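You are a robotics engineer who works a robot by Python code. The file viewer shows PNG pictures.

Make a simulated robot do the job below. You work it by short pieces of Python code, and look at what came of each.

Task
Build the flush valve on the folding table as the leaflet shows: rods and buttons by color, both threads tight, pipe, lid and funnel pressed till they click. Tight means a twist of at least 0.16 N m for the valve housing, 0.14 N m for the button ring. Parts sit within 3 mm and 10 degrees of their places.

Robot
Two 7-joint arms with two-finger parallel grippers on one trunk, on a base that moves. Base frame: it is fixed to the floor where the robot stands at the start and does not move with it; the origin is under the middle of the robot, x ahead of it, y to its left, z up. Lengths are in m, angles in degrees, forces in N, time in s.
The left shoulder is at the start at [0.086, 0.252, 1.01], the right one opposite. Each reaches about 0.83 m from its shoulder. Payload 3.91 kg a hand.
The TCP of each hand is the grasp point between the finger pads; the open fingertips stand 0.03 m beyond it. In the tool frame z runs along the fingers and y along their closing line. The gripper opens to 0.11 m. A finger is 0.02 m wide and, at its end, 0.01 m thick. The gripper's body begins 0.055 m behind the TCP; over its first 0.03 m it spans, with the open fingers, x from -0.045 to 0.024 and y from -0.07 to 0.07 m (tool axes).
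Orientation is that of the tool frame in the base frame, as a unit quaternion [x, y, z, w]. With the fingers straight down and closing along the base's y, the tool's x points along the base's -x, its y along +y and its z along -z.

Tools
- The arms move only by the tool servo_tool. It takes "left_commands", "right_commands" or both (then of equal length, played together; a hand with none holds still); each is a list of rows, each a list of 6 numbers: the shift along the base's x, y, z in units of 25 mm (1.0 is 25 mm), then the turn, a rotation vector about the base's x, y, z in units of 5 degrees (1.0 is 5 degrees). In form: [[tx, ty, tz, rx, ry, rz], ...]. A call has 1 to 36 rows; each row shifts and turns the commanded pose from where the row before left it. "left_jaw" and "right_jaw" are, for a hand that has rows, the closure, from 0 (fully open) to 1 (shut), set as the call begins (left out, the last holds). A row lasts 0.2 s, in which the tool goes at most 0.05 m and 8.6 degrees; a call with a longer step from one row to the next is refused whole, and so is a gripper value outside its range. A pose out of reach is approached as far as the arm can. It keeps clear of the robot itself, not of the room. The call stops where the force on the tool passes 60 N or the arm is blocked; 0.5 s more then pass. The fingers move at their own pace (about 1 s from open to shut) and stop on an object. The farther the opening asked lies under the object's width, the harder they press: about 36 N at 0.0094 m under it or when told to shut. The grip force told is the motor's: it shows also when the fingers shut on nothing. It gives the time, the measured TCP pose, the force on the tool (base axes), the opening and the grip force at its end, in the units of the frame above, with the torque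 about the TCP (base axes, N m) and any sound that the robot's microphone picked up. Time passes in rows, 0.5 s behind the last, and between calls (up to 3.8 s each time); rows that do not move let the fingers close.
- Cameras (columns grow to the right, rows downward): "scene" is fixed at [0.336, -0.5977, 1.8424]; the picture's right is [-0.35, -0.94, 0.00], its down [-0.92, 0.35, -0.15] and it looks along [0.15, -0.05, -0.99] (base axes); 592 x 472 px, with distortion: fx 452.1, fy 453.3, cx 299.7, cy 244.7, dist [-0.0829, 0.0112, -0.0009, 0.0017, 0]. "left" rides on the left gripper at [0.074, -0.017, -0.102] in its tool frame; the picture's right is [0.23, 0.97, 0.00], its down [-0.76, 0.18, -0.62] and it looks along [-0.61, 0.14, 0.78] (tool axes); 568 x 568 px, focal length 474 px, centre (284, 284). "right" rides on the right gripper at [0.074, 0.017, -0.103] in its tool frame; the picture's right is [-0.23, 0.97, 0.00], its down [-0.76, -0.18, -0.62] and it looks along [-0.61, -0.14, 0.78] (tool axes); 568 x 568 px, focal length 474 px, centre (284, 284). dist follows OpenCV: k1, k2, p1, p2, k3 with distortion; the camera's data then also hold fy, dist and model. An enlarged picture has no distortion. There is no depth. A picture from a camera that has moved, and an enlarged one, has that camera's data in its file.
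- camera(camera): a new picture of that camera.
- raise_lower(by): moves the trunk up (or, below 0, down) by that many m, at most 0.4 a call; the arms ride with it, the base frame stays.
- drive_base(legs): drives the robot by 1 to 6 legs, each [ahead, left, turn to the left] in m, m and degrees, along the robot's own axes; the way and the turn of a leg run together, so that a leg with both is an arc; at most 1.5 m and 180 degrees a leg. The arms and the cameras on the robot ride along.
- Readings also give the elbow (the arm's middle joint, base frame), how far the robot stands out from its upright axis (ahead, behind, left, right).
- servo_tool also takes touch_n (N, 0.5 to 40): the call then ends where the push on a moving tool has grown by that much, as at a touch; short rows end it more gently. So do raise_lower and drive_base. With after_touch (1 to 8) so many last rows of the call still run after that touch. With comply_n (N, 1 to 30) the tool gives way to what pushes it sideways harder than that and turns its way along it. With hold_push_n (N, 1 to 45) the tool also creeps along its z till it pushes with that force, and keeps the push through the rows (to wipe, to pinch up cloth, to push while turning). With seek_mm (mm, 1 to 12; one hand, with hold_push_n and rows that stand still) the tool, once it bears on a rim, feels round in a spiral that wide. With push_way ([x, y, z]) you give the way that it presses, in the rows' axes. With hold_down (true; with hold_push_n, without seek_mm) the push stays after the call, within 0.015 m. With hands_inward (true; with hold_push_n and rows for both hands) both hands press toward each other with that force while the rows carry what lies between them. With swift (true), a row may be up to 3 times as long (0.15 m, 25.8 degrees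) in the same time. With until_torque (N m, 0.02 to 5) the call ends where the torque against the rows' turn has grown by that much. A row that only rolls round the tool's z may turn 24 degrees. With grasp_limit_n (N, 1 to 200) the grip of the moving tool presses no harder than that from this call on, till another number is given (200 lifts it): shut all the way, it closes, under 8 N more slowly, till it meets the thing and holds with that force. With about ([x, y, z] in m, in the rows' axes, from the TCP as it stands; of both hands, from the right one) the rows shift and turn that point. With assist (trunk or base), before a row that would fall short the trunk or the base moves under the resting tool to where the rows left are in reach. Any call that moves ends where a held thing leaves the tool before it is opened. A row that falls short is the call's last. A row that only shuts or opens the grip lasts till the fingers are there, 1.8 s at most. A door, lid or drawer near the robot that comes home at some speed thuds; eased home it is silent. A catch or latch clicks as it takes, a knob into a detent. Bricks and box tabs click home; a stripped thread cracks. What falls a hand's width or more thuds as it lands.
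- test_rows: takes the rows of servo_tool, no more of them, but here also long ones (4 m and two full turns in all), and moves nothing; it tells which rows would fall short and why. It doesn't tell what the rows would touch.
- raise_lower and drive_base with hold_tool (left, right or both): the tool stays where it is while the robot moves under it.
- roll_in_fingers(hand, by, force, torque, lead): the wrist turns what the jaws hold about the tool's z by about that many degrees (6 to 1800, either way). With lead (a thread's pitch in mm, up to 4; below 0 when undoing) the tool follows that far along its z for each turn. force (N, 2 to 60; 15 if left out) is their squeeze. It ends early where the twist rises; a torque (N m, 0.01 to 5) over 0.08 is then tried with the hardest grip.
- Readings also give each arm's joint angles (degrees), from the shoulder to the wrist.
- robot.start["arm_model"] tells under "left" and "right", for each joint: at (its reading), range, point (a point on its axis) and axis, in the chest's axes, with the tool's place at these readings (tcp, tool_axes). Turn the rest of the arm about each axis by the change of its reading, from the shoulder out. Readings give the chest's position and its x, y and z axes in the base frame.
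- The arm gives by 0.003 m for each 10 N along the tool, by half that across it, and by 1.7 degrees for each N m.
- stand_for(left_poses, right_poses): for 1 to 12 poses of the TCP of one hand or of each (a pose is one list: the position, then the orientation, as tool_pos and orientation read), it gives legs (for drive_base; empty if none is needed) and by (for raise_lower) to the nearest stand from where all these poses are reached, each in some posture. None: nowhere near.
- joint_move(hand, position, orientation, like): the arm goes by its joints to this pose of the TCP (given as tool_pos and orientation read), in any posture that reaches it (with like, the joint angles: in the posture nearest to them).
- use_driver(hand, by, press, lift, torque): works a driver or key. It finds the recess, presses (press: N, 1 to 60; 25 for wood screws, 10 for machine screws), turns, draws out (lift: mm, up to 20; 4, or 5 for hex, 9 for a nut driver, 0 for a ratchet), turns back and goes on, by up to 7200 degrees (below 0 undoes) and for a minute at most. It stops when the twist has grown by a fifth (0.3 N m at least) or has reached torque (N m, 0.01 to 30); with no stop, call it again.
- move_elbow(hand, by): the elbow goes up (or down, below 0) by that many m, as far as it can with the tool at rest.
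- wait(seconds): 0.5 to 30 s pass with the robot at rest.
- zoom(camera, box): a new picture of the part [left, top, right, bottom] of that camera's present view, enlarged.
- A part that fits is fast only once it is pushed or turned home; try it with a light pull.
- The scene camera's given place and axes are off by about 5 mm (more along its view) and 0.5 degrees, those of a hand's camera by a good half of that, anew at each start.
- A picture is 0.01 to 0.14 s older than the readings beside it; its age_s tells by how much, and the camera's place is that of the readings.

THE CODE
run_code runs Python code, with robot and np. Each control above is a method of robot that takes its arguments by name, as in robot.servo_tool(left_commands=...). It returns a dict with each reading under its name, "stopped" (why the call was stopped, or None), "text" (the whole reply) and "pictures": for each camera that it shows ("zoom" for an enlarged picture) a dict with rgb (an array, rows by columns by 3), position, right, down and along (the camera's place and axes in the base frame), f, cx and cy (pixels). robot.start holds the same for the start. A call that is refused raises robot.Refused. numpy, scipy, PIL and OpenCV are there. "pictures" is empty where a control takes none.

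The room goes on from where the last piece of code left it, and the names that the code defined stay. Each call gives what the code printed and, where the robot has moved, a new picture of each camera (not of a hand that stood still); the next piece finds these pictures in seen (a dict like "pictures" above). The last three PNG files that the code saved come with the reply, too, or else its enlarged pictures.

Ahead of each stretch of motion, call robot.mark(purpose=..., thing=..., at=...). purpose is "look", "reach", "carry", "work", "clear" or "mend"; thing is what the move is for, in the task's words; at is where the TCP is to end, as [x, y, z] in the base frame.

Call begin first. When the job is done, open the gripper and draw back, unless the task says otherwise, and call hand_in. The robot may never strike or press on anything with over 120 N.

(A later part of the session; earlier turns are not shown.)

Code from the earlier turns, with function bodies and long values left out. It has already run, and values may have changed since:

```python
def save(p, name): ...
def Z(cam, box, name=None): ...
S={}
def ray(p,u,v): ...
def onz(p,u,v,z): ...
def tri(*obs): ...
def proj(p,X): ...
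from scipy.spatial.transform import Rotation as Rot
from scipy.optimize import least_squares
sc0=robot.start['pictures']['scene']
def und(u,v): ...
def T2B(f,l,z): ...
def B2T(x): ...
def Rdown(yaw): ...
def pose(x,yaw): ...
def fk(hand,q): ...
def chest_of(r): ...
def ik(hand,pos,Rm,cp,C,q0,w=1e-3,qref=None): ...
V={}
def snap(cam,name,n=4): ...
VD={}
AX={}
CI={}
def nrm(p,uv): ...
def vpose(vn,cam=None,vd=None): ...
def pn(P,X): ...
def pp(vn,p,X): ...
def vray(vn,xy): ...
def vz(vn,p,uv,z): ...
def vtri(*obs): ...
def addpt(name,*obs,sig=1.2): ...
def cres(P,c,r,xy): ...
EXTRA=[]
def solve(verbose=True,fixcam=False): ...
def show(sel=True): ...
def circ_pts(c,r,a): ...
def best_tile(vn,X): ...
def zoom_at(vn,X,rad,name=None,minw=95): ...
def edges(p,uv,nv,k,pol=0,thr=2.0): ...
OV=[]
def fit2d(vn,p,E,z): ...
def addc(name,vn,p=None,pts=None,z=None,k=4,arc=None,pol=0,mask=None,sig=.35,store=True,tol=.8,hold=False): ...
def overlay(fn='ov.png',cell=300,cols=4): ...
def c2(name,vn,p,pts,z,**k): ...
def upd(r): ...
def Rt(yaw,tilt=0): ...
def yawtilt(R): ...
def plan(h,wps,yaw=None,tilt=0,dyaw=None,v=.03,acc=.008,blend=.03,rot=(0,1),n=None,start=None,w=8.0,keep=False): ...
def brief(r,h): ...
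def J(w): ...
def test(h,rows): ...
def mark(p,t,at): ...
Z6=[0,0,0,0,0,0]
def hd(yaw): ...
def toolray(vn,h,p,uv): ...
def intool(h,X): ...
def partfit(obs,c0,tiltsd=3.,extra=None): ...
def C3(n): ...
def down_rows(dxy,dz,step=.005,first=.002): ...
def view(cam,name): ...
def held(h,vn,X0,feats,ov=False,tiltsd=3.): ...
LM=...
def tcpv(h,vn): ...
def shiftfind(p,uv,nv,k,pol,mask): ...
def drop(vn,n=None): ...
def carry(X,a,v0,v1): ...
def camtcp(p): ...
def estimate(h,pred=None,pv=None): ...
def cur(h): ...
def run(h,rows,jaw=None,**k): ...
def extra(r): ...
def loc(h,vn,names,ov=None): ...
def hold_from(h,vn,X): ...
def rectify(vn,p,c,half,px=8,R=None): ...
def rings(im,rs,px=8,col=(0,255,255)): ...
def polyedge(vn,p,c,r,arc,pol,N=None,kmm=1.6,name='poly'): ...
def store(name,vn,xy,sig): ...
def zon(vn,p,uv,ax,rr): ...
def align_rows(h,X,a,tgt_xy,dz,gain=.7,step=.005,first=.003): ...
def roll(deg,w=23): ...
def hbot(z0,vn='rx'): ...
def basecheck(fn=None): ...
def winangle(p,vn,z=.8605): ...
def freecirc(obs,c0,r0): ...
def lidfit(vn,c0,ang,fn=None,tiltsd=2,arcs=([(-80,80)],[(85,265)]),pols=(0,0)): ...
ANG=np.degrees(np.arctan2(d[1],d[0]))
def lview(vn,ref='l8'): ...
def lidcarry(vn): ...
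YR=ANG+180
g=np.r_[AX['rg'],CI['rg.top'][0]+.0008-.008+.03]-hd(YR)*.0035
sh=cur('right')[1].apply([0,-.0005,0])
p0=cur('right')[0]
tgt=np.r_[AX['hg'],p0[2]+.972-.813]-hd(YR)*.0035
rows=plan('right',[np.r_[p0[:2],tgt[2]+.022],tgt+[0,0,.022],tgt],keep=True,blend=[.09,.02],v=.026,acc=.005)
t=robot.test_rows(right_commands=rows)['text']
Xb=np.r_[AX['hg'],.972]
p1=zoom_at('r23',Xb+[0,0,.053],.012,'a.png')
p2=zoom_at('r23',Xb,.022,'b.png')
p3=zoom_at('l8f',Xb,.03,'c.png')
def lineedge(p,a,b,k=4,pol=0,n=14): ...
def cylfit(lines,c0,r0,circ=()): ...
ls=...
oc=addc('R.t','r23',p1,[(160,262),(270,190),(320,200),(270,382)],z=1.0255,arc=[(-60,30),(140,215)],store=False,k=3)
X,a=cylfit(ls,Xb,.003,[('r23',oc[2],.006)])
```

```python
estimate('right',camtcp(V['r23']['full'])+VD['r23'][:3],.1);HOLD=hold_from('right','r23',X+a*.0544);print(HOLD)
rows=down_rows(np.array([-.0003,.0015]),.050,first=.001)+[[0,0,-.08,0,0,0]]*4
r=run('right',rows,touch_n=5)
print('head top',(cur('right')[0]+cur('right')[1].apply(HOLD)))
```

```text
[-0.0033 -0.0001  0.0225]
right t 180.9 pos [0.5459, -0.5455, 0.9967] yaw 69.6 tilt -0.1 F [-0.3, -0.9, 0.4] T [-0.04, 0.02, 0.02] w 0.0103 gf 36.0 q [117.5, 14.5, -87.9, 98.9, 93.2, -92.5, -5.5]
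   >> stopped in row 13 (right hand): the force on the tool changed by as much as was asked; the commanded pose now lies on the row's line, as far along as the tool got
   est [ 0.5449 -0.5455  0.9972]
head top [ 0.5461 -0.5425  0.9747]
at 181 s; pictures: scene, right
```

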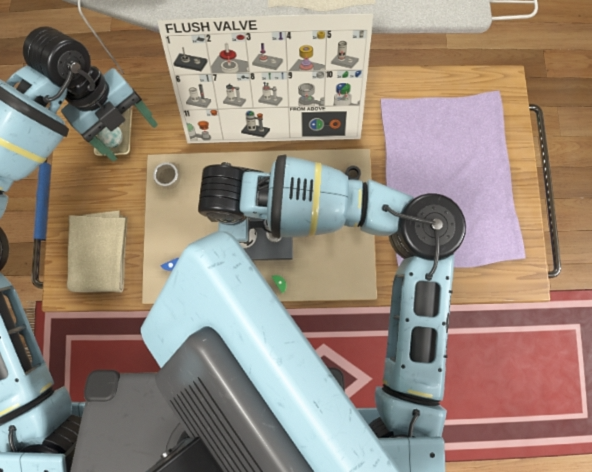

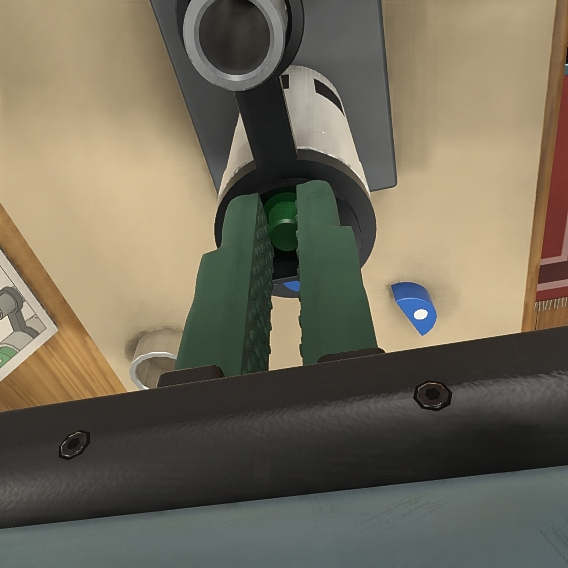

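```python
mark('clear','green rod',cur('right')[0]+[0,0,.01])
r=run('right',[Z6,[0,0,.15,0,0,0],[0,0,.25,0,0,0]],jaw=J(.03))
g=np.r_[AX['rb'],CI['rb.top'][0]+.0008-.008+.03]+hd(YR)*.0035;p0=cur('right')[0];print(g)
rows=plan('right',[np.r_[p0[:2],1.036],np.r_[p0[:2]*.4+g[:2]*.6,1.034],np.r_[g[:2],.965],g],yaw=YR,tilt=0,blend=[.015,.03,.03],rot=(.1,.85));print(len(rows));t=robot.test_rows(right_commands=rows)['text'];print(t)
def clearance(h,rows,pts):
    X=cur(h)[0]+np.cumsum(np.array(rows)[:,:3],0)*.025;return [(round(float(np.linalg.norm(x[:2]-pts[:2])),3),round(float(x[2]-.03),3)) for x in X]
print(clearance('right',rows,C3('pp.top')))
assert t.startswith('every')
mark('reach','blue rod',g);r=run('right',rows)
view('right','r24');p1=zoom_at('r24',C3('rb.top'),.016,'a.png')
addc('rb.top','r24',p1,**LM['rb.top'][1]);overlay();solve(['rb']);hb_=hold_from('right','r24',C3('rb.top'));print(hb_)
```

```text
right t 182.1 pos [0.544, -0.5447, 1.0082] yaw 69.6 tilt -0.1 F [-0.6, 0.4, -0.1] T [0.02, 0.0, -0.02] w 0.0307 gf 0.0 q [118.2, 14.5, -87.1, 98.7, 94.0, -93.3, -5.6]
   est [ 0.5443 -0.5453  1.0075]
[ 0.5108 -0.7213  0.9015]
15
every row is in reach
[(0.055, 0.981), (0.055, 0.993), (0.043, 1.006), (0.02, 1.005), (0.011, 1.005), (0.032, 1.004), (0.054, 0.998), (0.074, 0.984), (0.091, 0.968), (0.108, 0.951), (0.12, 0.931), (0.125, 0.907), (0.125, 0.887), (0.125, 0.875), (0.125, 0.871)]
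right t 185.4 pos [0.5104, -0.7209, 0.9008] yaw 69.6 tilt -0.1 F [-0.1, 0.2, 0.7] T [0.0, -0.01, 0.01] w 0.0307 gf 0.1 q [107.1, 41.1, -91.5, 107.1, 82.6, -85.6, -23.7]
   est [ 0.5108 -0.7211  0.9013]
rms 0.259 n 3113 it 2
scene [-4.5   5.68  1.51] [ 0.059 -0.349  0.923] +- [0.9  0.85 1.35] [0.048 0.049 0.059]
left [0.42 1.67 1.68] [ 0.009  0.14  -0.092] +- [0.45 0.74 0.87] [0.049 0.05  0.052]
right [-0.09 -0.44 -2.13] [ 0.211 -0.092 -0.269] +- [0.26 0.73 0.8 ] [0.036 0.047 0.05 ]
  high yel.out l1 0.81
  A rb [ 0.5097 -0.7246] [0.22 0.22] {'top': (0.8787, 12.03)}
[ 0.0041 -0.0006  0.0233]
at 185 s; pictures: scene, right, a.png, ov.png
```

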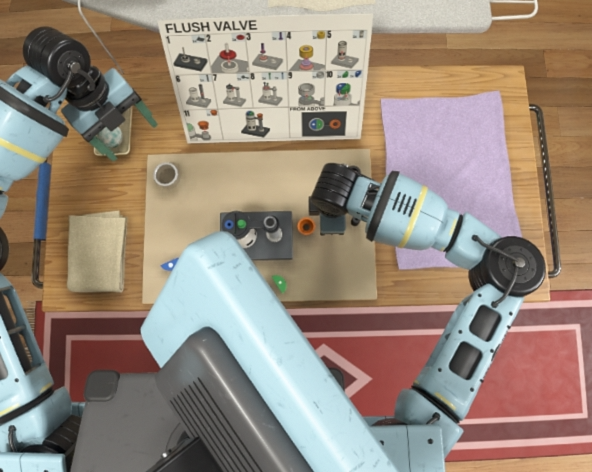

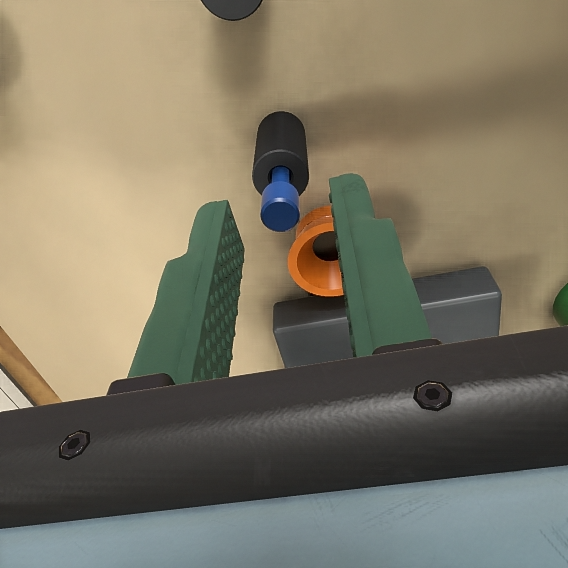

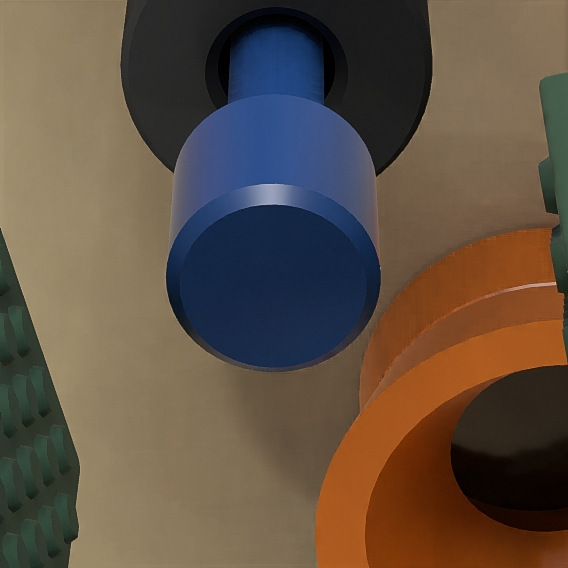

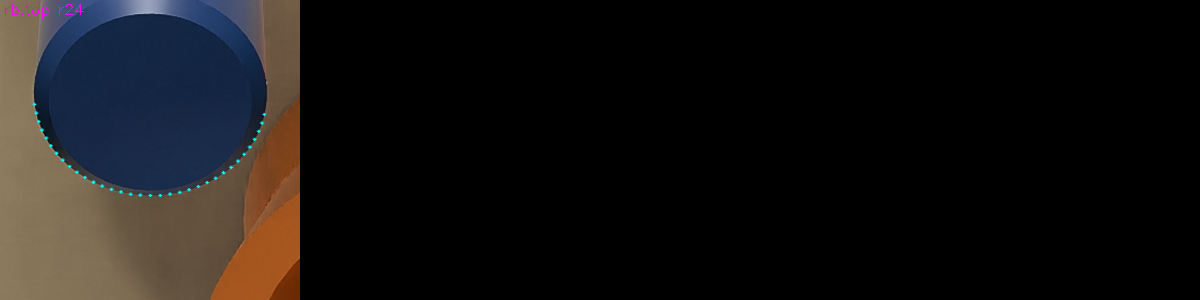

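```python
estimate('right',camtcp(V['r24']['full'])+VD['r24'][:3],.1)
sh=cur('right')[1].apply([0,-.0005,0]);r=run('right',[[sh[0]/.025,sh[1]/.025,0,0,0,0],Z6,Z6],jaw=1)
p0=cur('right')[0];tgt=np.r_[AX['hb'],p0[2]+.972-.813]+hd(YR)*.0043
rows=plan('right',[np.r_[p0[:2],tgt[2]+.028],tgt+[0,0,.028],tgt],keep=True,blend=[.08,.014],v=.026,acc=.005);print(len(rows));t=robot.test_rows(right_commands=rows)['text'];print(t)
assert t.startswith('every')
mark('carry','blue rod into the blue hole',tgt-[0,0,.065]);r=run('right',rows)
view('right','r25');lview('l8g');Xb=np.r_[AX['hb'],.972]
p1=zoom_at('r25',Xb+[0,0,.066],.012,'a.png');p2=zoom_at('r25',Xb,.024,'b.png');p3=zoom_at('l8g',Xb,.03,'c.png')
```

```text
right t 186.6 pos [0.5123, -0.7214, 0.9005] yaw 69.6 tilt -0.1 F [0.3, -0.1, -0.2] T [0.03, -0.05, 0.01] w 0.0106 gf 35.7 q [107.1, 41.1, -91.5, 106.8, 82.6, -85.6, -23.9]
   >> left_mean force: [-0.23, 0.42, 0.11]
   >> right_mean force: [0.05, 0.11, 0.02]
   est [ 0.5113 -0.7208  0.9015]
25
every row is in reach
right t 192.0 pos [0.5551, -0.5158, 1.0608] yaw 69.6 tilt -0.1 F [0.0, -0.1, 0.2] T [-0.01, 0.01, 0.01] w 0.0106 gf 36.2 q [123.3, 8.8, -84.4, 92.4, 99.0, -96.6, -5.5]
   est [ 0.5548 -0.5158  1.0608]
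at 192 s; pictures: scene, right, a.png, b.png, c.png
```

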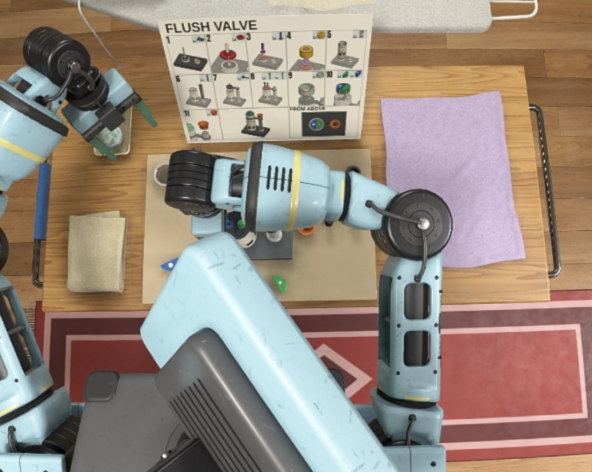

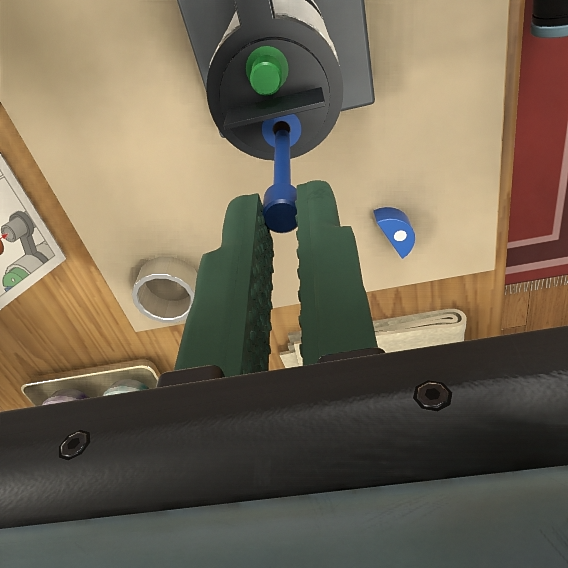

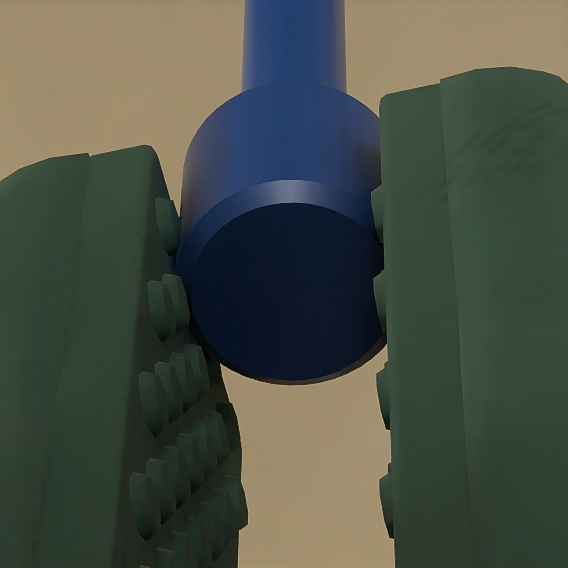

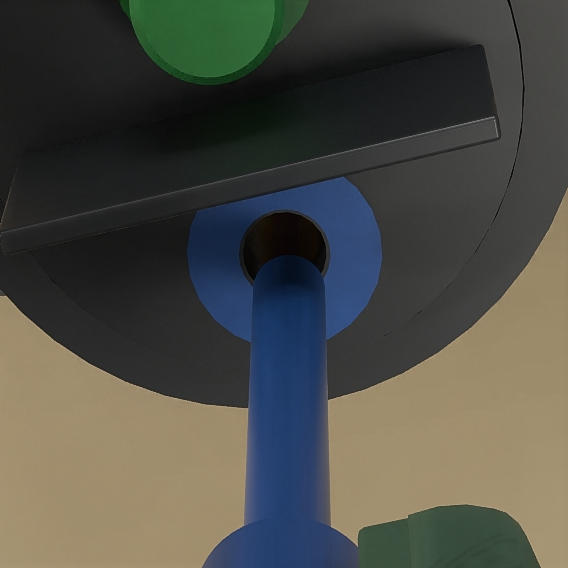

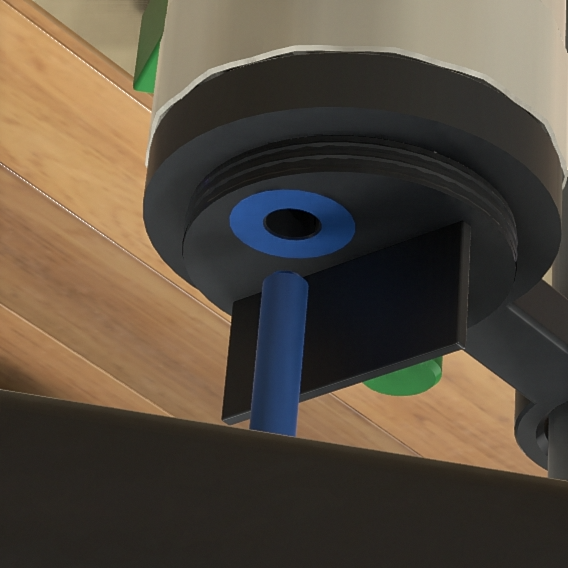

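```python
addc('hb.out','r25',p2,pol=(0,0,-1),arc=[(60,140),(220,300)],sig=.5);addc('bd.dot','r25',zoom_at('r25',C3('bd.dot'),.03),pol=-1);addc('hb.out','l8g',p3,pol=(0,0,-1));addc('bd.dot','l8g',zoom_at('l8g',C3('bd.dot'),.03),pol=-1)
pring=zoom_at('r25',C3('ring.top'),.04,'a.png');pgh=zoom_at('r25',C3('hg.out')+[0,0,.009],.012)
solve(['hg','hb'])
ls=[('r25',lineedge(p2,(251,345),(244,515))),('r25',lineedge(p2,(327,345),(331,515))),('l8g',lineedge(p3,(261,292),(251,405),k=3)),('l8g',lineedge(p3,(307,290),(298,400),k=3))]
oc=addc('R.t','r25',p1,[(180,245),(283,180),(345,196),(285,385)],z=1.038,arc=[(-60,50),(140,225)],store=False,k=3)
X,a=cylfit(ls,Xb,.003,[('r25',oc[2],.006)]);d=AX['hb']-X[:2]-a[:2]*.015;print(d*1e3)
og=addc('G.t','r25',pgh,cr=(C3('hg.out')+[0,0,.009],.006),pol=(0,-1,0),arc=[(95,265)],store=False);og2=addc('G.t','l8g',p3,cr=(C3('hg.out')+[0,0,.009],.006),pol=(1,0,1),arc=[(110,250)],store=False);freecirc([('r25',og[2]),('l8g',og2[2])],og[0],.006)
overlay(cols=6,cell=160)
assert np.abs(d).max()<.002 and np.abs(a[:2]).max()<.02
estimate('right',camtcp(V['r25']['full'])+VD['r25'][:3],.1);HOLD=hold_from('right','r25',X+a*.067);print(HOLD)
rows=down_rows(d,.062,first=.001)+[[0,0,-.08,0,0,0]]*5
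r=run('right',rows,touch_n=5)
print('head top',(cur('right')[0]+cur('right')[1].apply(HOLD)))
lview('l8h');zoom_at('l8h',Xb,.03,'c.png')
```

```text
rms 0.257 n 3221 it 2
scene [-4.3   5.76  1.63] [ 0.061 -0.36   0.922] +- [0.87 0.82 1.33] [0.046 0.048 0.058]
left [0.39 1.6  1.79] [ 0.016  0.139 -0.096] +- [0.44 0.73 0.85] [0.047 0.049 0.05 ]
right [-0.1  -0.55 -1.99] [ 0.224 -0.086 -0.271] +- [0.25 0.71 0.78] [0.034 0.046 0.049]
  high yel.out l1 0.82
  A hg [ 0.5448 -0.5432] [0.24 0.24] {'out': (0.9629, 16.91)}
  A hb [ 0.5534 -0.5197] [0.24 0.24] {'out': (0.9629, 16.93)}
cyl [ 0.5529 -0.5197] lean [0.04 0.08] D 6.1 top z 1.0372 rms 0.026
[0.4764 0.0001]
circle [ 0.5453 -0.5427  0.974 ] D 12.02 rms px 0.37
[ 0.0037 -0.0001  0.0218]
right t 196.0 pos [0.5546, -0.5164, 0.9966] yaw 69.6 tilt -0.1 F [0.2, -0.3, 1.1] T [0.0, -0.04, 0.0] w 0.0106 gf 36.0 q [118.4, 9.2, -89.0, 94.3, 93.8, -91.4, -4.9]
   >> stopped in row 17 (right hand): the force on the tool changed by as much as was asked; the commanded pose now lies on the row's line, as far along as the tool got
   est [ 0.5546 -0.5157  0.9973]
head top [ 0.5534 -0.5192  0.9754]
at 196 s; pictures: scene, right, a.png, ov.png, c.png
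```

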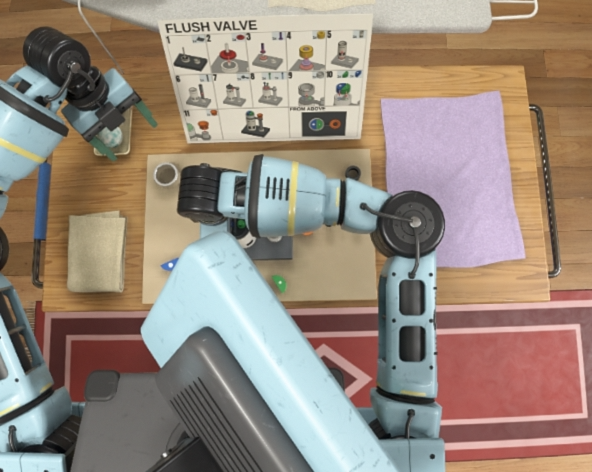

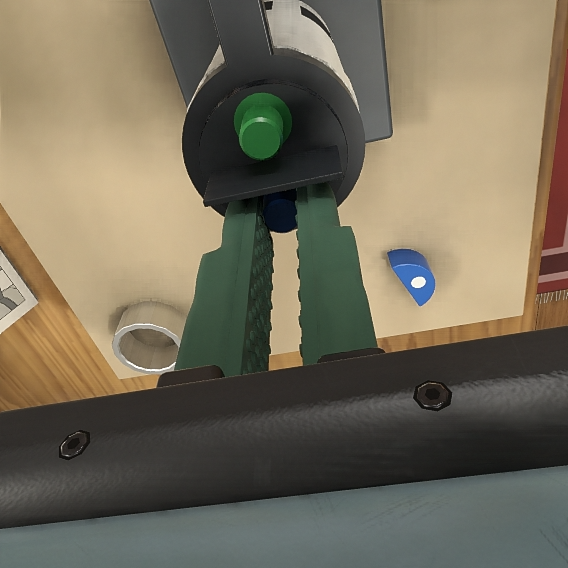

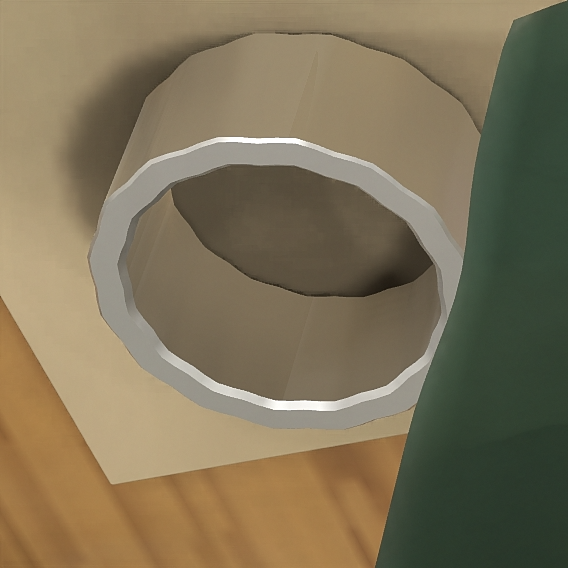

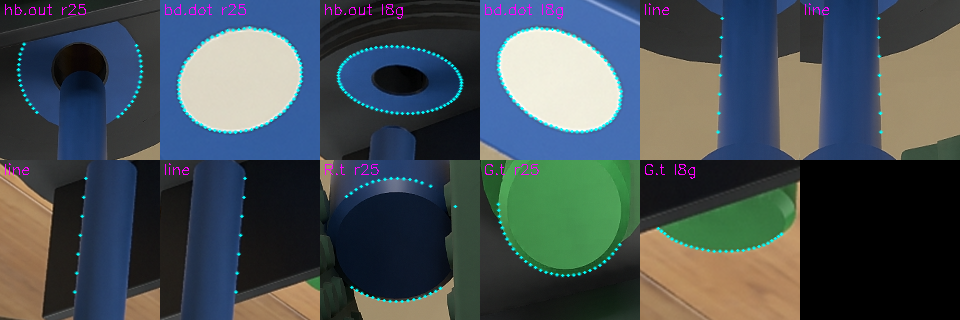

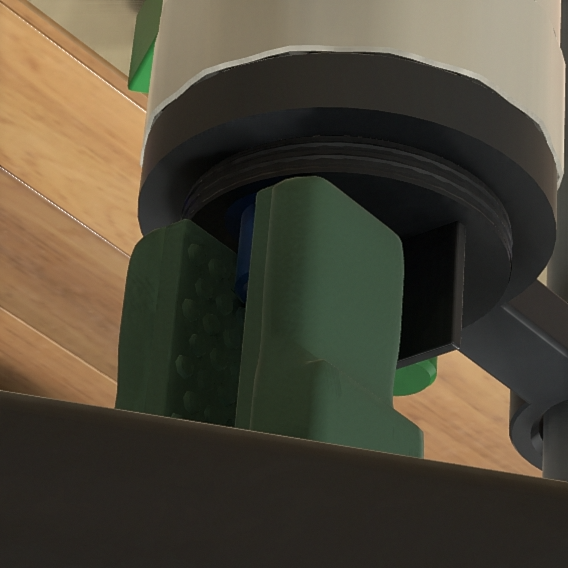

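```python
o=polyedge('r25',pring,C3('ring.top'),.0284,[(150,285)],(1,0,-1.3),N=16,kmm=1.6);store('ring.top','r25',o[2],.6/pring['f'])
o=polyedge('s0',S['L1'],C3('ring.top'),.0284,[(80,280)],(0,0,-1),N=16,kmm=1.6);store('ring.top','s0',o[2],.5/2900)
overlay('a.png');solve(['ring'])
g=T2B(.61,-.545,1.09);p0=cur('right')[0]
rows=[Z6]+plan('right',[np.r_[p0[:2],1.06],g],yaw=62,tilt=15,blend=[.03],rot=(.2,1));t=robot.test_rows(right_commands=rows)['text'];print(t)
assert t.startswith('every')
mark('clear','blue rod',g);r=run('right',rows,jaw=J(.036))
estimate('left',camtcp(V['l8g']['full'])+VD['l8g'][:3],.15)
g=np.r_[AX['ring'],.852]
rows=plan('left',[g],yaw=-135,tilt=0,v=.028,acc=.006,rot=(0,.7));t=robot.test_rows(left_commands=rows)['text'];print(t)
assert t.startswith('every')
mark('reach','button ring',g);r=run('left',rows,jaw=J(.08))
view('left','l9');p1=zoom_at('l9',C3('ring.top')-[0,0,.006],.04,'b.png');print(intool('left',C3('ring.top')))
```

```text
poly r25 N 16 c [ 0.7524 -0.4108] D 56.13 amp 0.28 vertex at -0.8 60 90
poly s0 N 16 c [ 0.7521 -0.4109] D 56.62 amp 0.27 vertex at -0.6 129 134
rms 0.256 n 3245 it 1
scene [-4.48  5.77  1.64] [ 0.062 -0.35   0.925] +- [0.85 0.81 1.33] [0.045 0.046 0.058]
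left [0.38 1.63 1.8 ] [ 0.021  0.141 -0.092] +- [0.44 0.73 0.85] [0.047 0.049 0.05 ]
right [-0.12 -0.57 -1.95] [ 0.223 -0.084 -0.271] +- [0.25 0.71 0.78] [0.034 0.046 0.048]
  high yel.out l1 0.82
  A ring [ 0.7519 -0.4111] [0.39 0.37] {'top': (0.8384, 56.79)}
every row is in reach
right t 200.0 pos [0.3935, -0.7178, 1.0877] yaw 62.4 tilt 15.2 F [0.2, 1.1, -0.4] T [-0.02, 0.01, 0.02] w 0.0363 gf 0.0 q [119.2, 62.9, -70.9, 130.7, 110.1, -91.0, -11.7]
   est [ 0.3935 -0.718   1.0888]
every row is in reach
left t 203.5 pos [0.7508, -0.4112, 0.8516] yaw -135.0 tilt -0.2 F [0.2, -0.3, 0.2] T [0.01, 0.02, 0.01] w 0.0803 gf 0.0 q [113.6, 27.4, -109.1, 73.3, -85.6, 70.8, 110.8]
   est [ 0.7513 -0.4115  0.8518]
[0.0007 0.0001 0.0134]
at 204 s; pictures: scene, right, left, a.png, b.png
```

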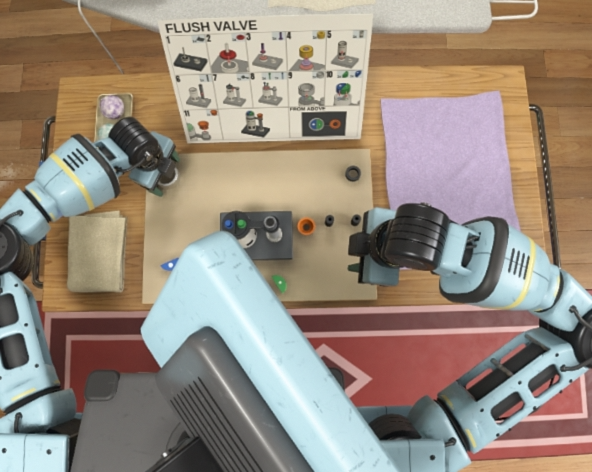

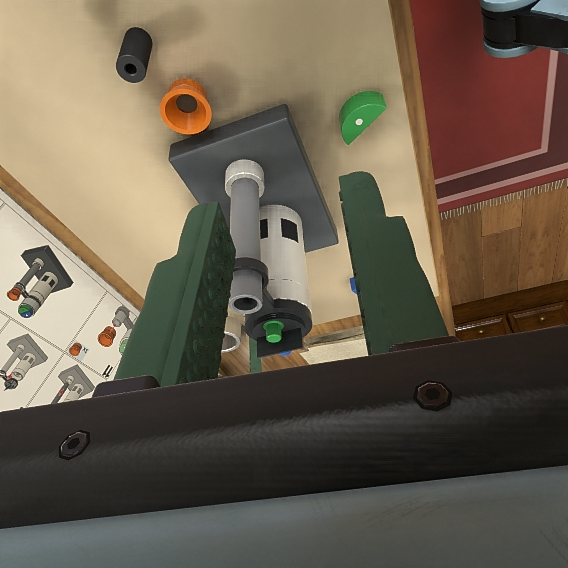

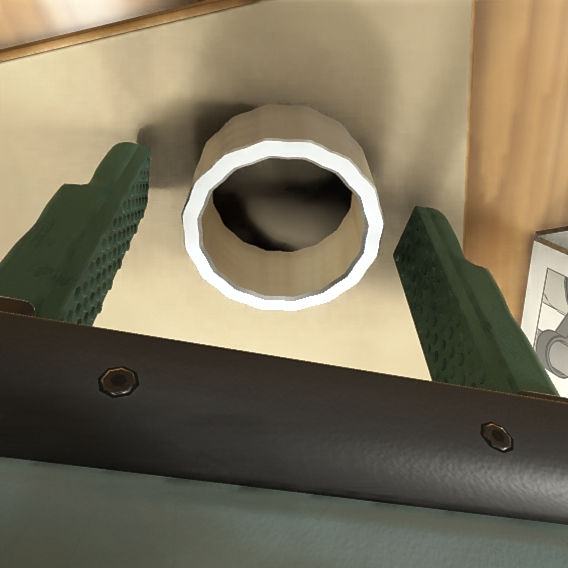

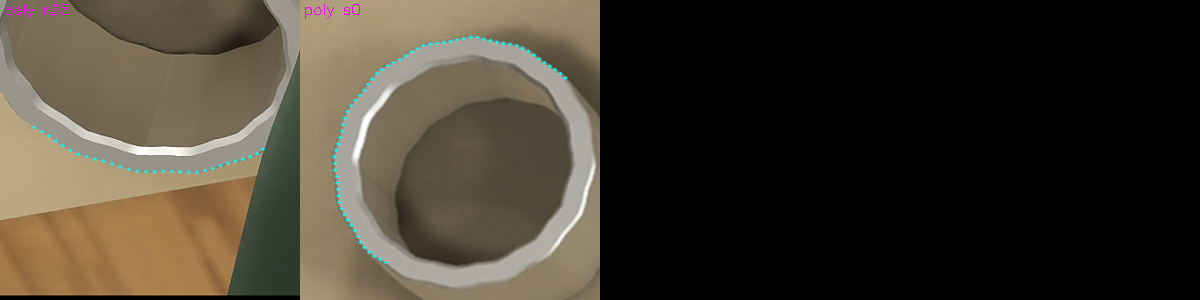

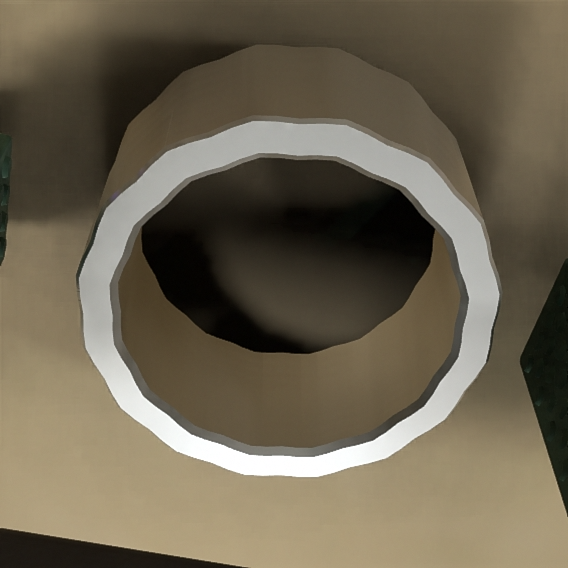

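```python
o=polyedge('l9',p1,C3('ring.top'),.0284,[(78,110),(255,285)],1,N=16,kmm=1.2,name='sil')
def ringfit(vn,p,c,fn=None):
    oa=polyedge(vn,p,c,.0278,[(-60,60),(125,240)],-1,N=16,kmm=1.8,name='out');ob=polyedge(vn,p,c,.0243,[(0,360)],1,N=16,kmm=1.8,name='in')
    if fn: overlay(fn)
    OV.clear();return oa,ob
zt_=CI['ring.top'][0]+.0006
oa,ob=ringfit('l9',p1,np.r_[AX['ring'],zt_],'a.png');RO,RI=oa[1],ob[1];h0=hold_from('left','l9',ob[0]);print(h0)
sh=cur('left')[1].apply([h0[0],h0[1],0])*.8;assert np.linalg.norm(sh)<.002
r=run('left',[[sh[0]/.025,sh[1]/.025,0,0,0,0],Z6,Z6,Z6],jaw=1,grasp_limit_n=20)
view('left','l10');p=zoom_at('l10',C3('ring.top')-[0,0,.006],.04);oa,ob=ringfit('l10',p,np.r_[AX['ring'],zt_],'b.png')
XH,aH=partfit([('l10',oa[2],.026,RO),('l10',ob[2],.026,RI)],np.r_[AX['ring'],zt_-.026]);HOLD=hold_from('left','l10',XH);print(HOLD)
loc('right','r26',['fun.out','gd.dot'],'c.png')
```

```text
sil l9 N 16 c [ 0.751  -0.4133] D 57.52 amp 0.30 vertex at -1.1 29 42
out l9 N 16 c [ 0.7512 -0.413 ] D 56.33 amp 0.28 vertex at -0.7 118 157
in l9 N 16 c [ 0.7512 -0.413 ] D 48.29 amp 0.23 vertex at -0.7 182 240
[-0.0004  0.0005  0.0128]
left t 205.7 pos [0.7507, -0.4112, 0.8517] yaw -135.0 tilt -0.3 F [-0.4, 0.1, -0.6] T [0.0, 0.01, 0.0] w 0.0559 gf 17.9 q [113.6, 27.4, -109.1, 73.4, -85.6, 70.7, 110.8]
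   >> left_mean force: [0.25, 0.12, 0.34]
   >> right_mean force: [-0.11, 0.0, 0.07]
   est [ 0.7511 -0.4119  0.8518]
out l10 N 16 c [ 0.7507 -0.4127] D 56.38 amp 0.27 vertex at -0.6 129 157
in l10 N 16 c [ 0.7508 -0.4127] D 48.34 amp 0.23 vertex at -0.6 181 240
part [ 0.7508 -0.4126  0.8131] lean deg [-0.07 -0.07] rms 0.14 sd [0.07 0.1  0.1 ] [0.13 0.12]
[-0.0004 -0.0002  0.0387]
rms 0.257 n 3299 it 2
scene [-4.51  5.79  1.8 ] [ 0.064 -0.348  0.927] +- [0.84 0.8  1.31] [0.045 0.046 0.057]
left [0.39 1.61 1.86] [ 0.019  0.14  -0.087] +- [0.43 0.71 0.83] [0.047 0.048 0.049]
right [-0.11 -0.56 -1.92] [ 0.222 -0.086 -0.267] +- [0.24 0.68 0.76] [0.034 0.045 0.048]
  high yel.out l1 0.81
view delta [-0.01  0.02  0.53] [ 0.02  0.   -0.02]
at 206 s; pictures: scene, left, a.png, b.png, c.png
```

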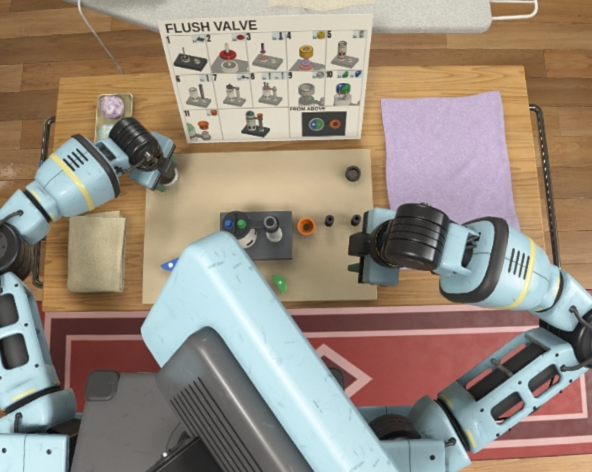

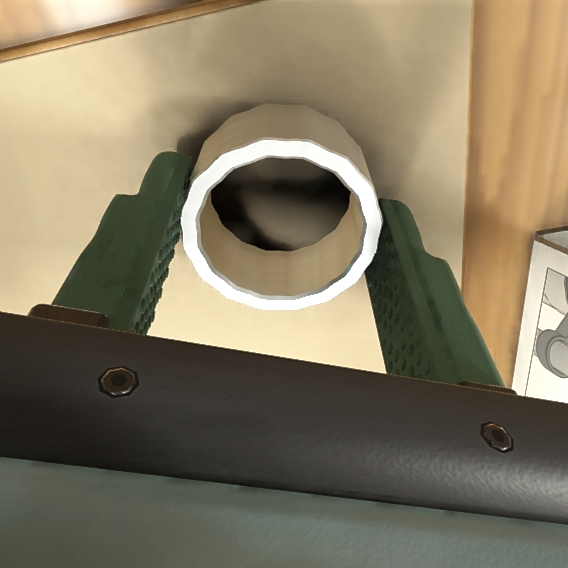

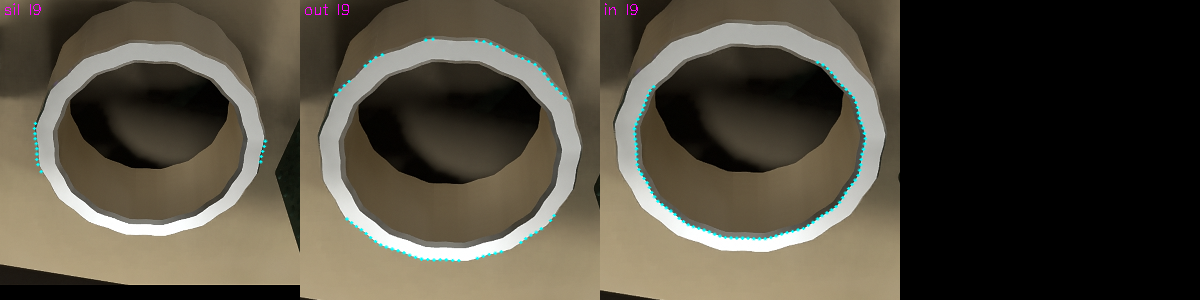

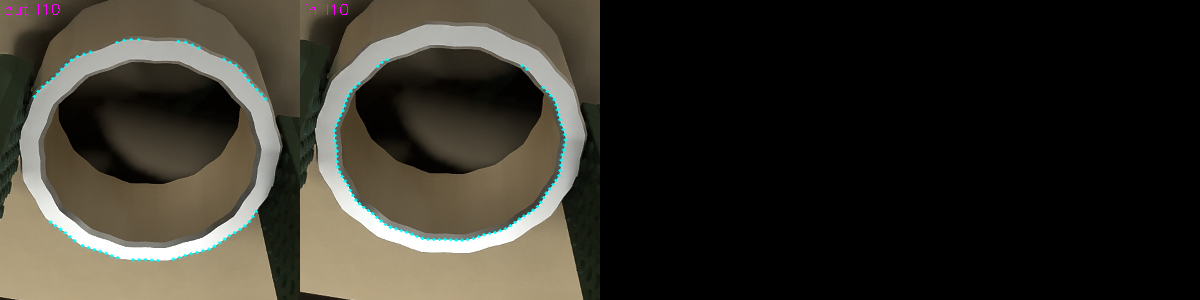

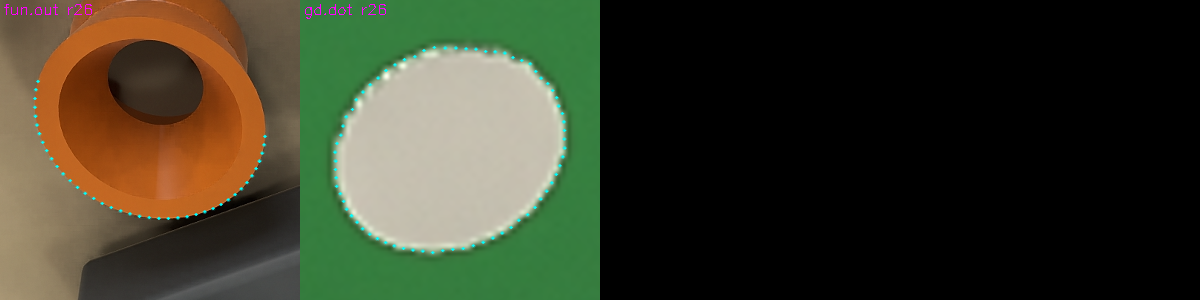

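```python
LC=(AX['hg']+AX['hb'])/2;print(LC,AX['hs'])
yaw=-121;tgt=np.r_[LC,.976]-Rt(yaw,0).apply(HOLD);p0=cur('left')[0]
rows=plan('left',[np.r_[p0[:2],tgt[2]+.032],tgt+[0,0,.032],tgt],yaw=yaw,keep=True,blend=[.09,.016],rot=(.15,.85),v=.026,acc=.005);print(len(rows));t=robot.test_rows(left_commands=rows)['text'];print(t)
assert t.startswith('every')
mark('carry','button ring onto the lid',tgt-[0,0,.015]);r=run('left',rows)
view('left','l11');X,a=carry(XH,aH,'l10','l11');print(X,np.degrees(a[:2]))
def rview(vn,ref='r26'):
    view('right',vn);VD[vn]=VD[ref]+np.r_[np.array(V[ref]['full']['position'])-V[vn]['full']['position'],0,0,0]
rview('r26b');pa=zoom_at('l11',np.r_[LC,.96],.04,'a.png');pb=zoom_at('r26b',np.r_[LC,.97],.04,'b.png')
```

```text
[ 0.5491 -0.5314] [ 0.5492 -0.5314]
25
every row is in reach
left t 211.0 pos [0.5501, -0.5297, 1.0136] yaw -121.1 tilt -0.2 F [-0.8, -0.6, -0.4] T [0.01, 0.0, 0.01] w 0.0559 gf 17.2 q [132.2, 14.9, -102.2, 99.8, -74.5, 80.1, 161.0]
   est [ 0.5497 -0.5305  1.0141]
[ 0.549  -0.5308  0.9752] [ 0.4994 -0.0727]
at 211 s; pictures: scene, left, a.png, b.png
```

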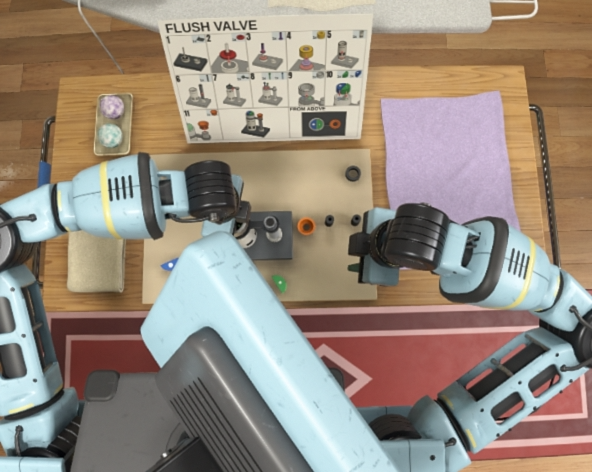

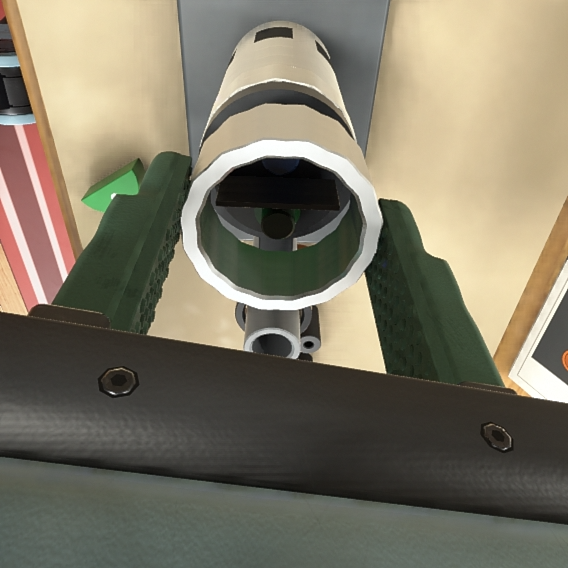

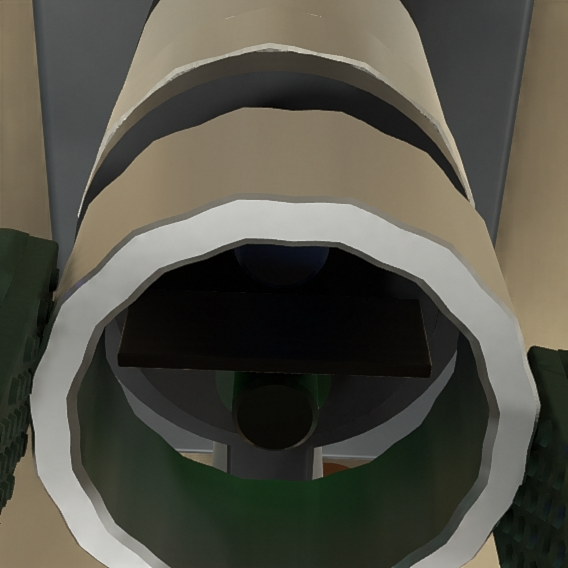

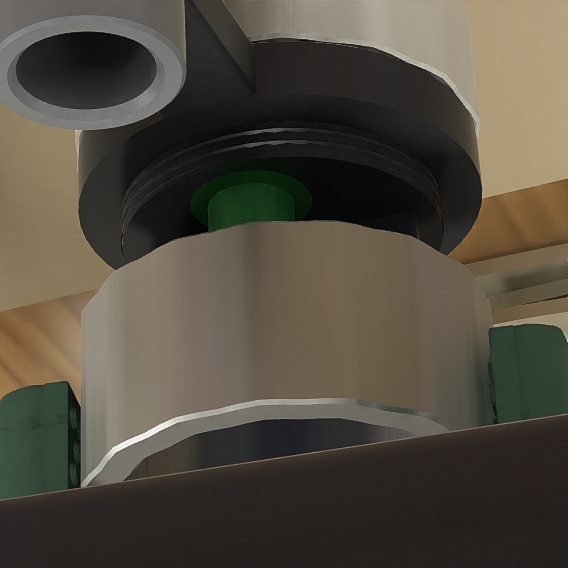

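```python
AX['lf']=LC.copy();CI['lf.top']=np.array([.9565,.029])
addc('lf.top','l11',pa,[(280,70),(150,116),(420,127)],arc=[(-60,60)],pol=(-1,0,.5),k=3,thr=.5);addc('lf.top','r26b',pb,arc=[(85,130),(235,275)],pol=1,mm=1)
addc('pp.top','r26b',pb,arc=[(120,260)],mm=1);addc('gd.dot','r26b',zoom_at('r26b',C3('gd.dot'),.012),pol=(-1,0,-1))
addc('lf.top','s4',V['s4']['tiles'][-1],arc=[(140,210)],pol=1,mm=1)
solve(['lf','pp']);print(VD['l11'])
X,a=carry(XH,aH,'l10','l11');print(X,np.degrees(a[:2]),(AX['lf']-X[:2])*1e3)
ob=polyedge('r26b',pb,X+[0,0,.0006],.0287,[(-80,80)],-1,N=16,kmm=1.2);overlay(cols=6,cell=200)
assert np.abs(AX['lf']-X[:2]).max()<.0016 and np.abs(ob[0][:2]-X[:2]).max()<.001
estimate('left',camtcp(V['l11']['full'])+VD['l11'][:3],.1)
rows=align_rows('left',X,a,AX['lf'],.008,gain=.3,step=.003,first=.002)+[[0,0,-.08,0,0,0]]*7
r=run('left',rows,touch_n=5)
print('ring bottom',(cur('left')[0]+cur('left')[1].apply(HOLD)))
def rbot(z0,fn='b.png'):
    rview('rx');p=zoom_at('rx',np.r_[LC,.97],.04,fn);o=polyedge('rx',p,np.r_[LC,z0+.0006],.0287,[(-80,80)],-1,N=16,kmm=1.8);OV.clear()
    z=least_squares(lambda z:cres(vpose('rx'),np.r_[LC,z[0]],.0287,o[2])*450,[z0],x_scale=1e-3).x[0];print('ring bottom seen',round(z-.0006,4));return z-.0006
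zb=rbot(cur('left')[0][2]-HOLD[2])
```

```text
few lf.top l11
rms 0.256 n 3402 it 2
scene [-4.96  6.03  1.85] [ 0.078 -0.324  0.938] +- [0.76 0.78 1.29] [0.043 0.042 0.055]
left [0.41 1.56 1.93] [ 0.019  0.141 -0.078] +- [0.43 0.69 0.82] [0.046 0.048 0.048]
right [-0.14 -0.56 -1.86] [ 0.225 -0.088 -0.253] +- [0.24 0.67 0.73] [0.033 0.044 0.046]
  high yel.out l1 0.81
  A pp [ 0.5249 -0.597 ] [0.21 0.22] {'top': (0.9771, 23.59)}
  A lf [ 0.5492 -0.5314] [0.25 0.28] {'top': (0.9563, 57.86)}
Traceback (most recent call last):
  File "code83", line 5, in <module>
    solve(['lf','pp']);print(VD['l11'])
                             ~~^^^^^^^
KeyError: 'l11'
at 211 s; pictures: 554_zoom.png
```

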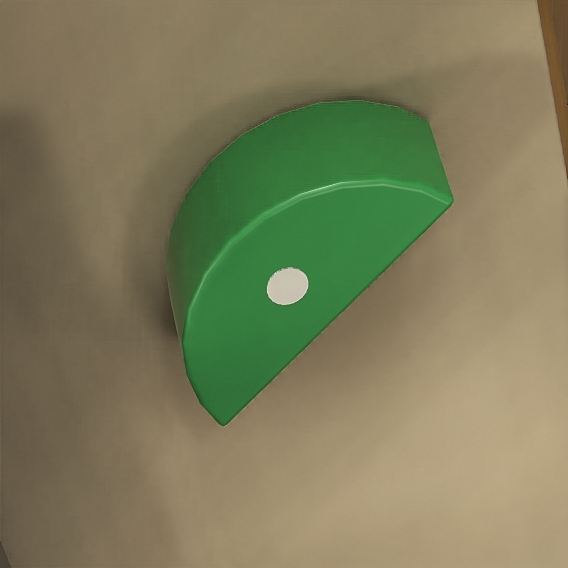

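```python
addc('lf.top','l11',pa,[(280,70),(150,116),(420,127)],arc=[(-60,60)],pol=(1,0,-.5),k=3,thr=.5)
solve(['lf']);print(VD['l11'])
X,a=carry(XH,aH,'l10','l11');print(X,np.degrees(a[:2]),(AX['lf']-X[:2])*1e3)
ob=polyedge('r26b',pb,X+[0,0,.0006],.0287,[(-80,80)],-1,N=16,kmm=1.2);overlay(cols=6,cell=200)
assert np.abs(AX['lf']-X[:2]).max()<.0016 and np.abs(ob[0][:2]-X[:2]).max()<.001
estimate('left',camtcp(V['l11']['full'])+VD['l11'][:3],.1)
rows=align_rows('left',X,a,AX['lf'],.008,gain=.3,step=.003,first=.002)+[[0,0,-.08,0,0,0]]*7
r=run('left',rows,touch_n=5)
print('ring bottom',(cur('left')[0]+cur('left')[1].apply(HOLD)))
def rbot(z0,fn='b.png'):
    rview('rx');p=zoom_at('rx',np.r_[LC,.97],.04,fn);o=polyedge('rx',p,np.r_[LC,z0+.0006],.0287,[(-80,80)],-1,N=16,kmm=1.8);OV.clear()
    z=least_squares(lambda z:cres(vpose('rx'),np.r_[LC,z[0]],.0287,o[2])*450,[z0],x_scale=1e-3).x[0];print('ring bottom seen',round(z-.0006,4));return z-.0006
zb=rbot(cur('left')[0][2]-HOLD[2])
```

```text
rms 0.259 n 3432 it 3
scene [-4.88  6.17  1.85] [ 0.084 -0.328  0.949] +- [0.76 0.77 1.29] [0.043 0.041 0.055]
left [0.57 1.4  1.88] [ 0.009  0.129 -0.07 ] +- [0.42 0.68 0.82] [0.045 0.047 0.048]
right [-0.12 -0.61 -1.85] [ 0.221 -0.095 -0.245] +- [0.24 0.67 0.73] [0.033 0.044 0.045]
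  high yel.out l1 0.82
  A lf [ 0.5492 -0.5315] [0.25 0.28] {'top': (0.9563, 57.84)}
[ 0.0013  0.0003 -0.      0.0001 -0.0003  0.0001]
[ 0.5504 -0.5305  0.9751] [ 0.4835 -0.0784] [-1.145  -1.0184]
poly r26b N 16 c [ 0.5497 -0.5316] D 56.77 amp 0.29 vertex at -9.6 102 107
Traceback (most recent call last):
  File "code84", line 5, in <module>
    assert np.abs(AX['lf']-X[:2]).max()<.0016 and np.abs(ob[0][:2]-X[:2]).max()<.001
           ^^^^^^^^^^^^^^^^^^^^^^^^^^^^^^^^^^^^^^^^^^^^^^^^^^^^^^^^^^^^^^^^^^^^^^^^^
AssertionError
at 211 s; pictures: ov.png
```

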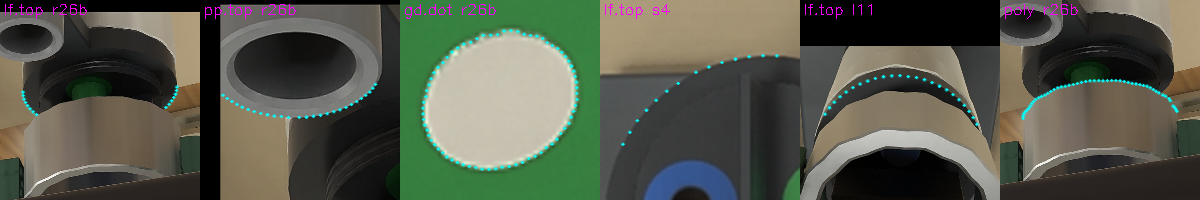

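```python
estimate('left',camtcp(V['l11']['full'])+VD['l11'][:3],.1)
rows=align_rows('left',X,a,X[:2]+[-.0010,-.0008],.008,gain=.3,step=.003,first=.002)+[[0,0,-.08,0,0,0]]*7
r=run('left',rows,touch_n=5)
print('ring bottom',(cur('left')[0]+cur('left')[1].apply(HOLD)))
def rbot(z0,fn='b.png'):
    rview('rx');p=zoom_at('rx',np.r_[LC,.97],.04,fn);o=polyedge('rx',p,np.r_[LC,z0+.0006],.0285,[(-80,80)],-1,N=16,kmm=1.8);OV.clear()
    z=least_squares(lambda z:cres(vpose('rx'),np.r_[LC,z[0]],.0285,o[2])*450,[z0],x_scale=1e-3).x[0];print('ring bottom seen',round(z-.0003,4));return z-.0003
zb=rbot(cur('left')[0][2]-HOLD[2])
```

```text
left t 213.3 pos [0.5492, -0.5315, 1.0001] yaw -121.1 tilt -0.1 F [-0.2, 0.0, 0.5] T [0.01, 0.01, -0.01] w 0.0559 gf 16.9 q [131.0, 14.5, -103.1, 100.2, -76.0, 78.9, 161.7]
   >> stopped in row 9 (left hand): the force on the tool changed by as much as was asked; the commanded pose now lies on the row's line, as far along as the tool got
   est [ 0.5493 -0.5311  1.0004]
ring bottom [ 0.5491 -0.5313  0.9617]
poly rx N 16 c [ 0.5478 -0.5332] D 56.79 amp 0.28 vertex at -9.1 107 107
ring bottom seen 0.9606
at 213 s; pictures: scene, left, b.png
```

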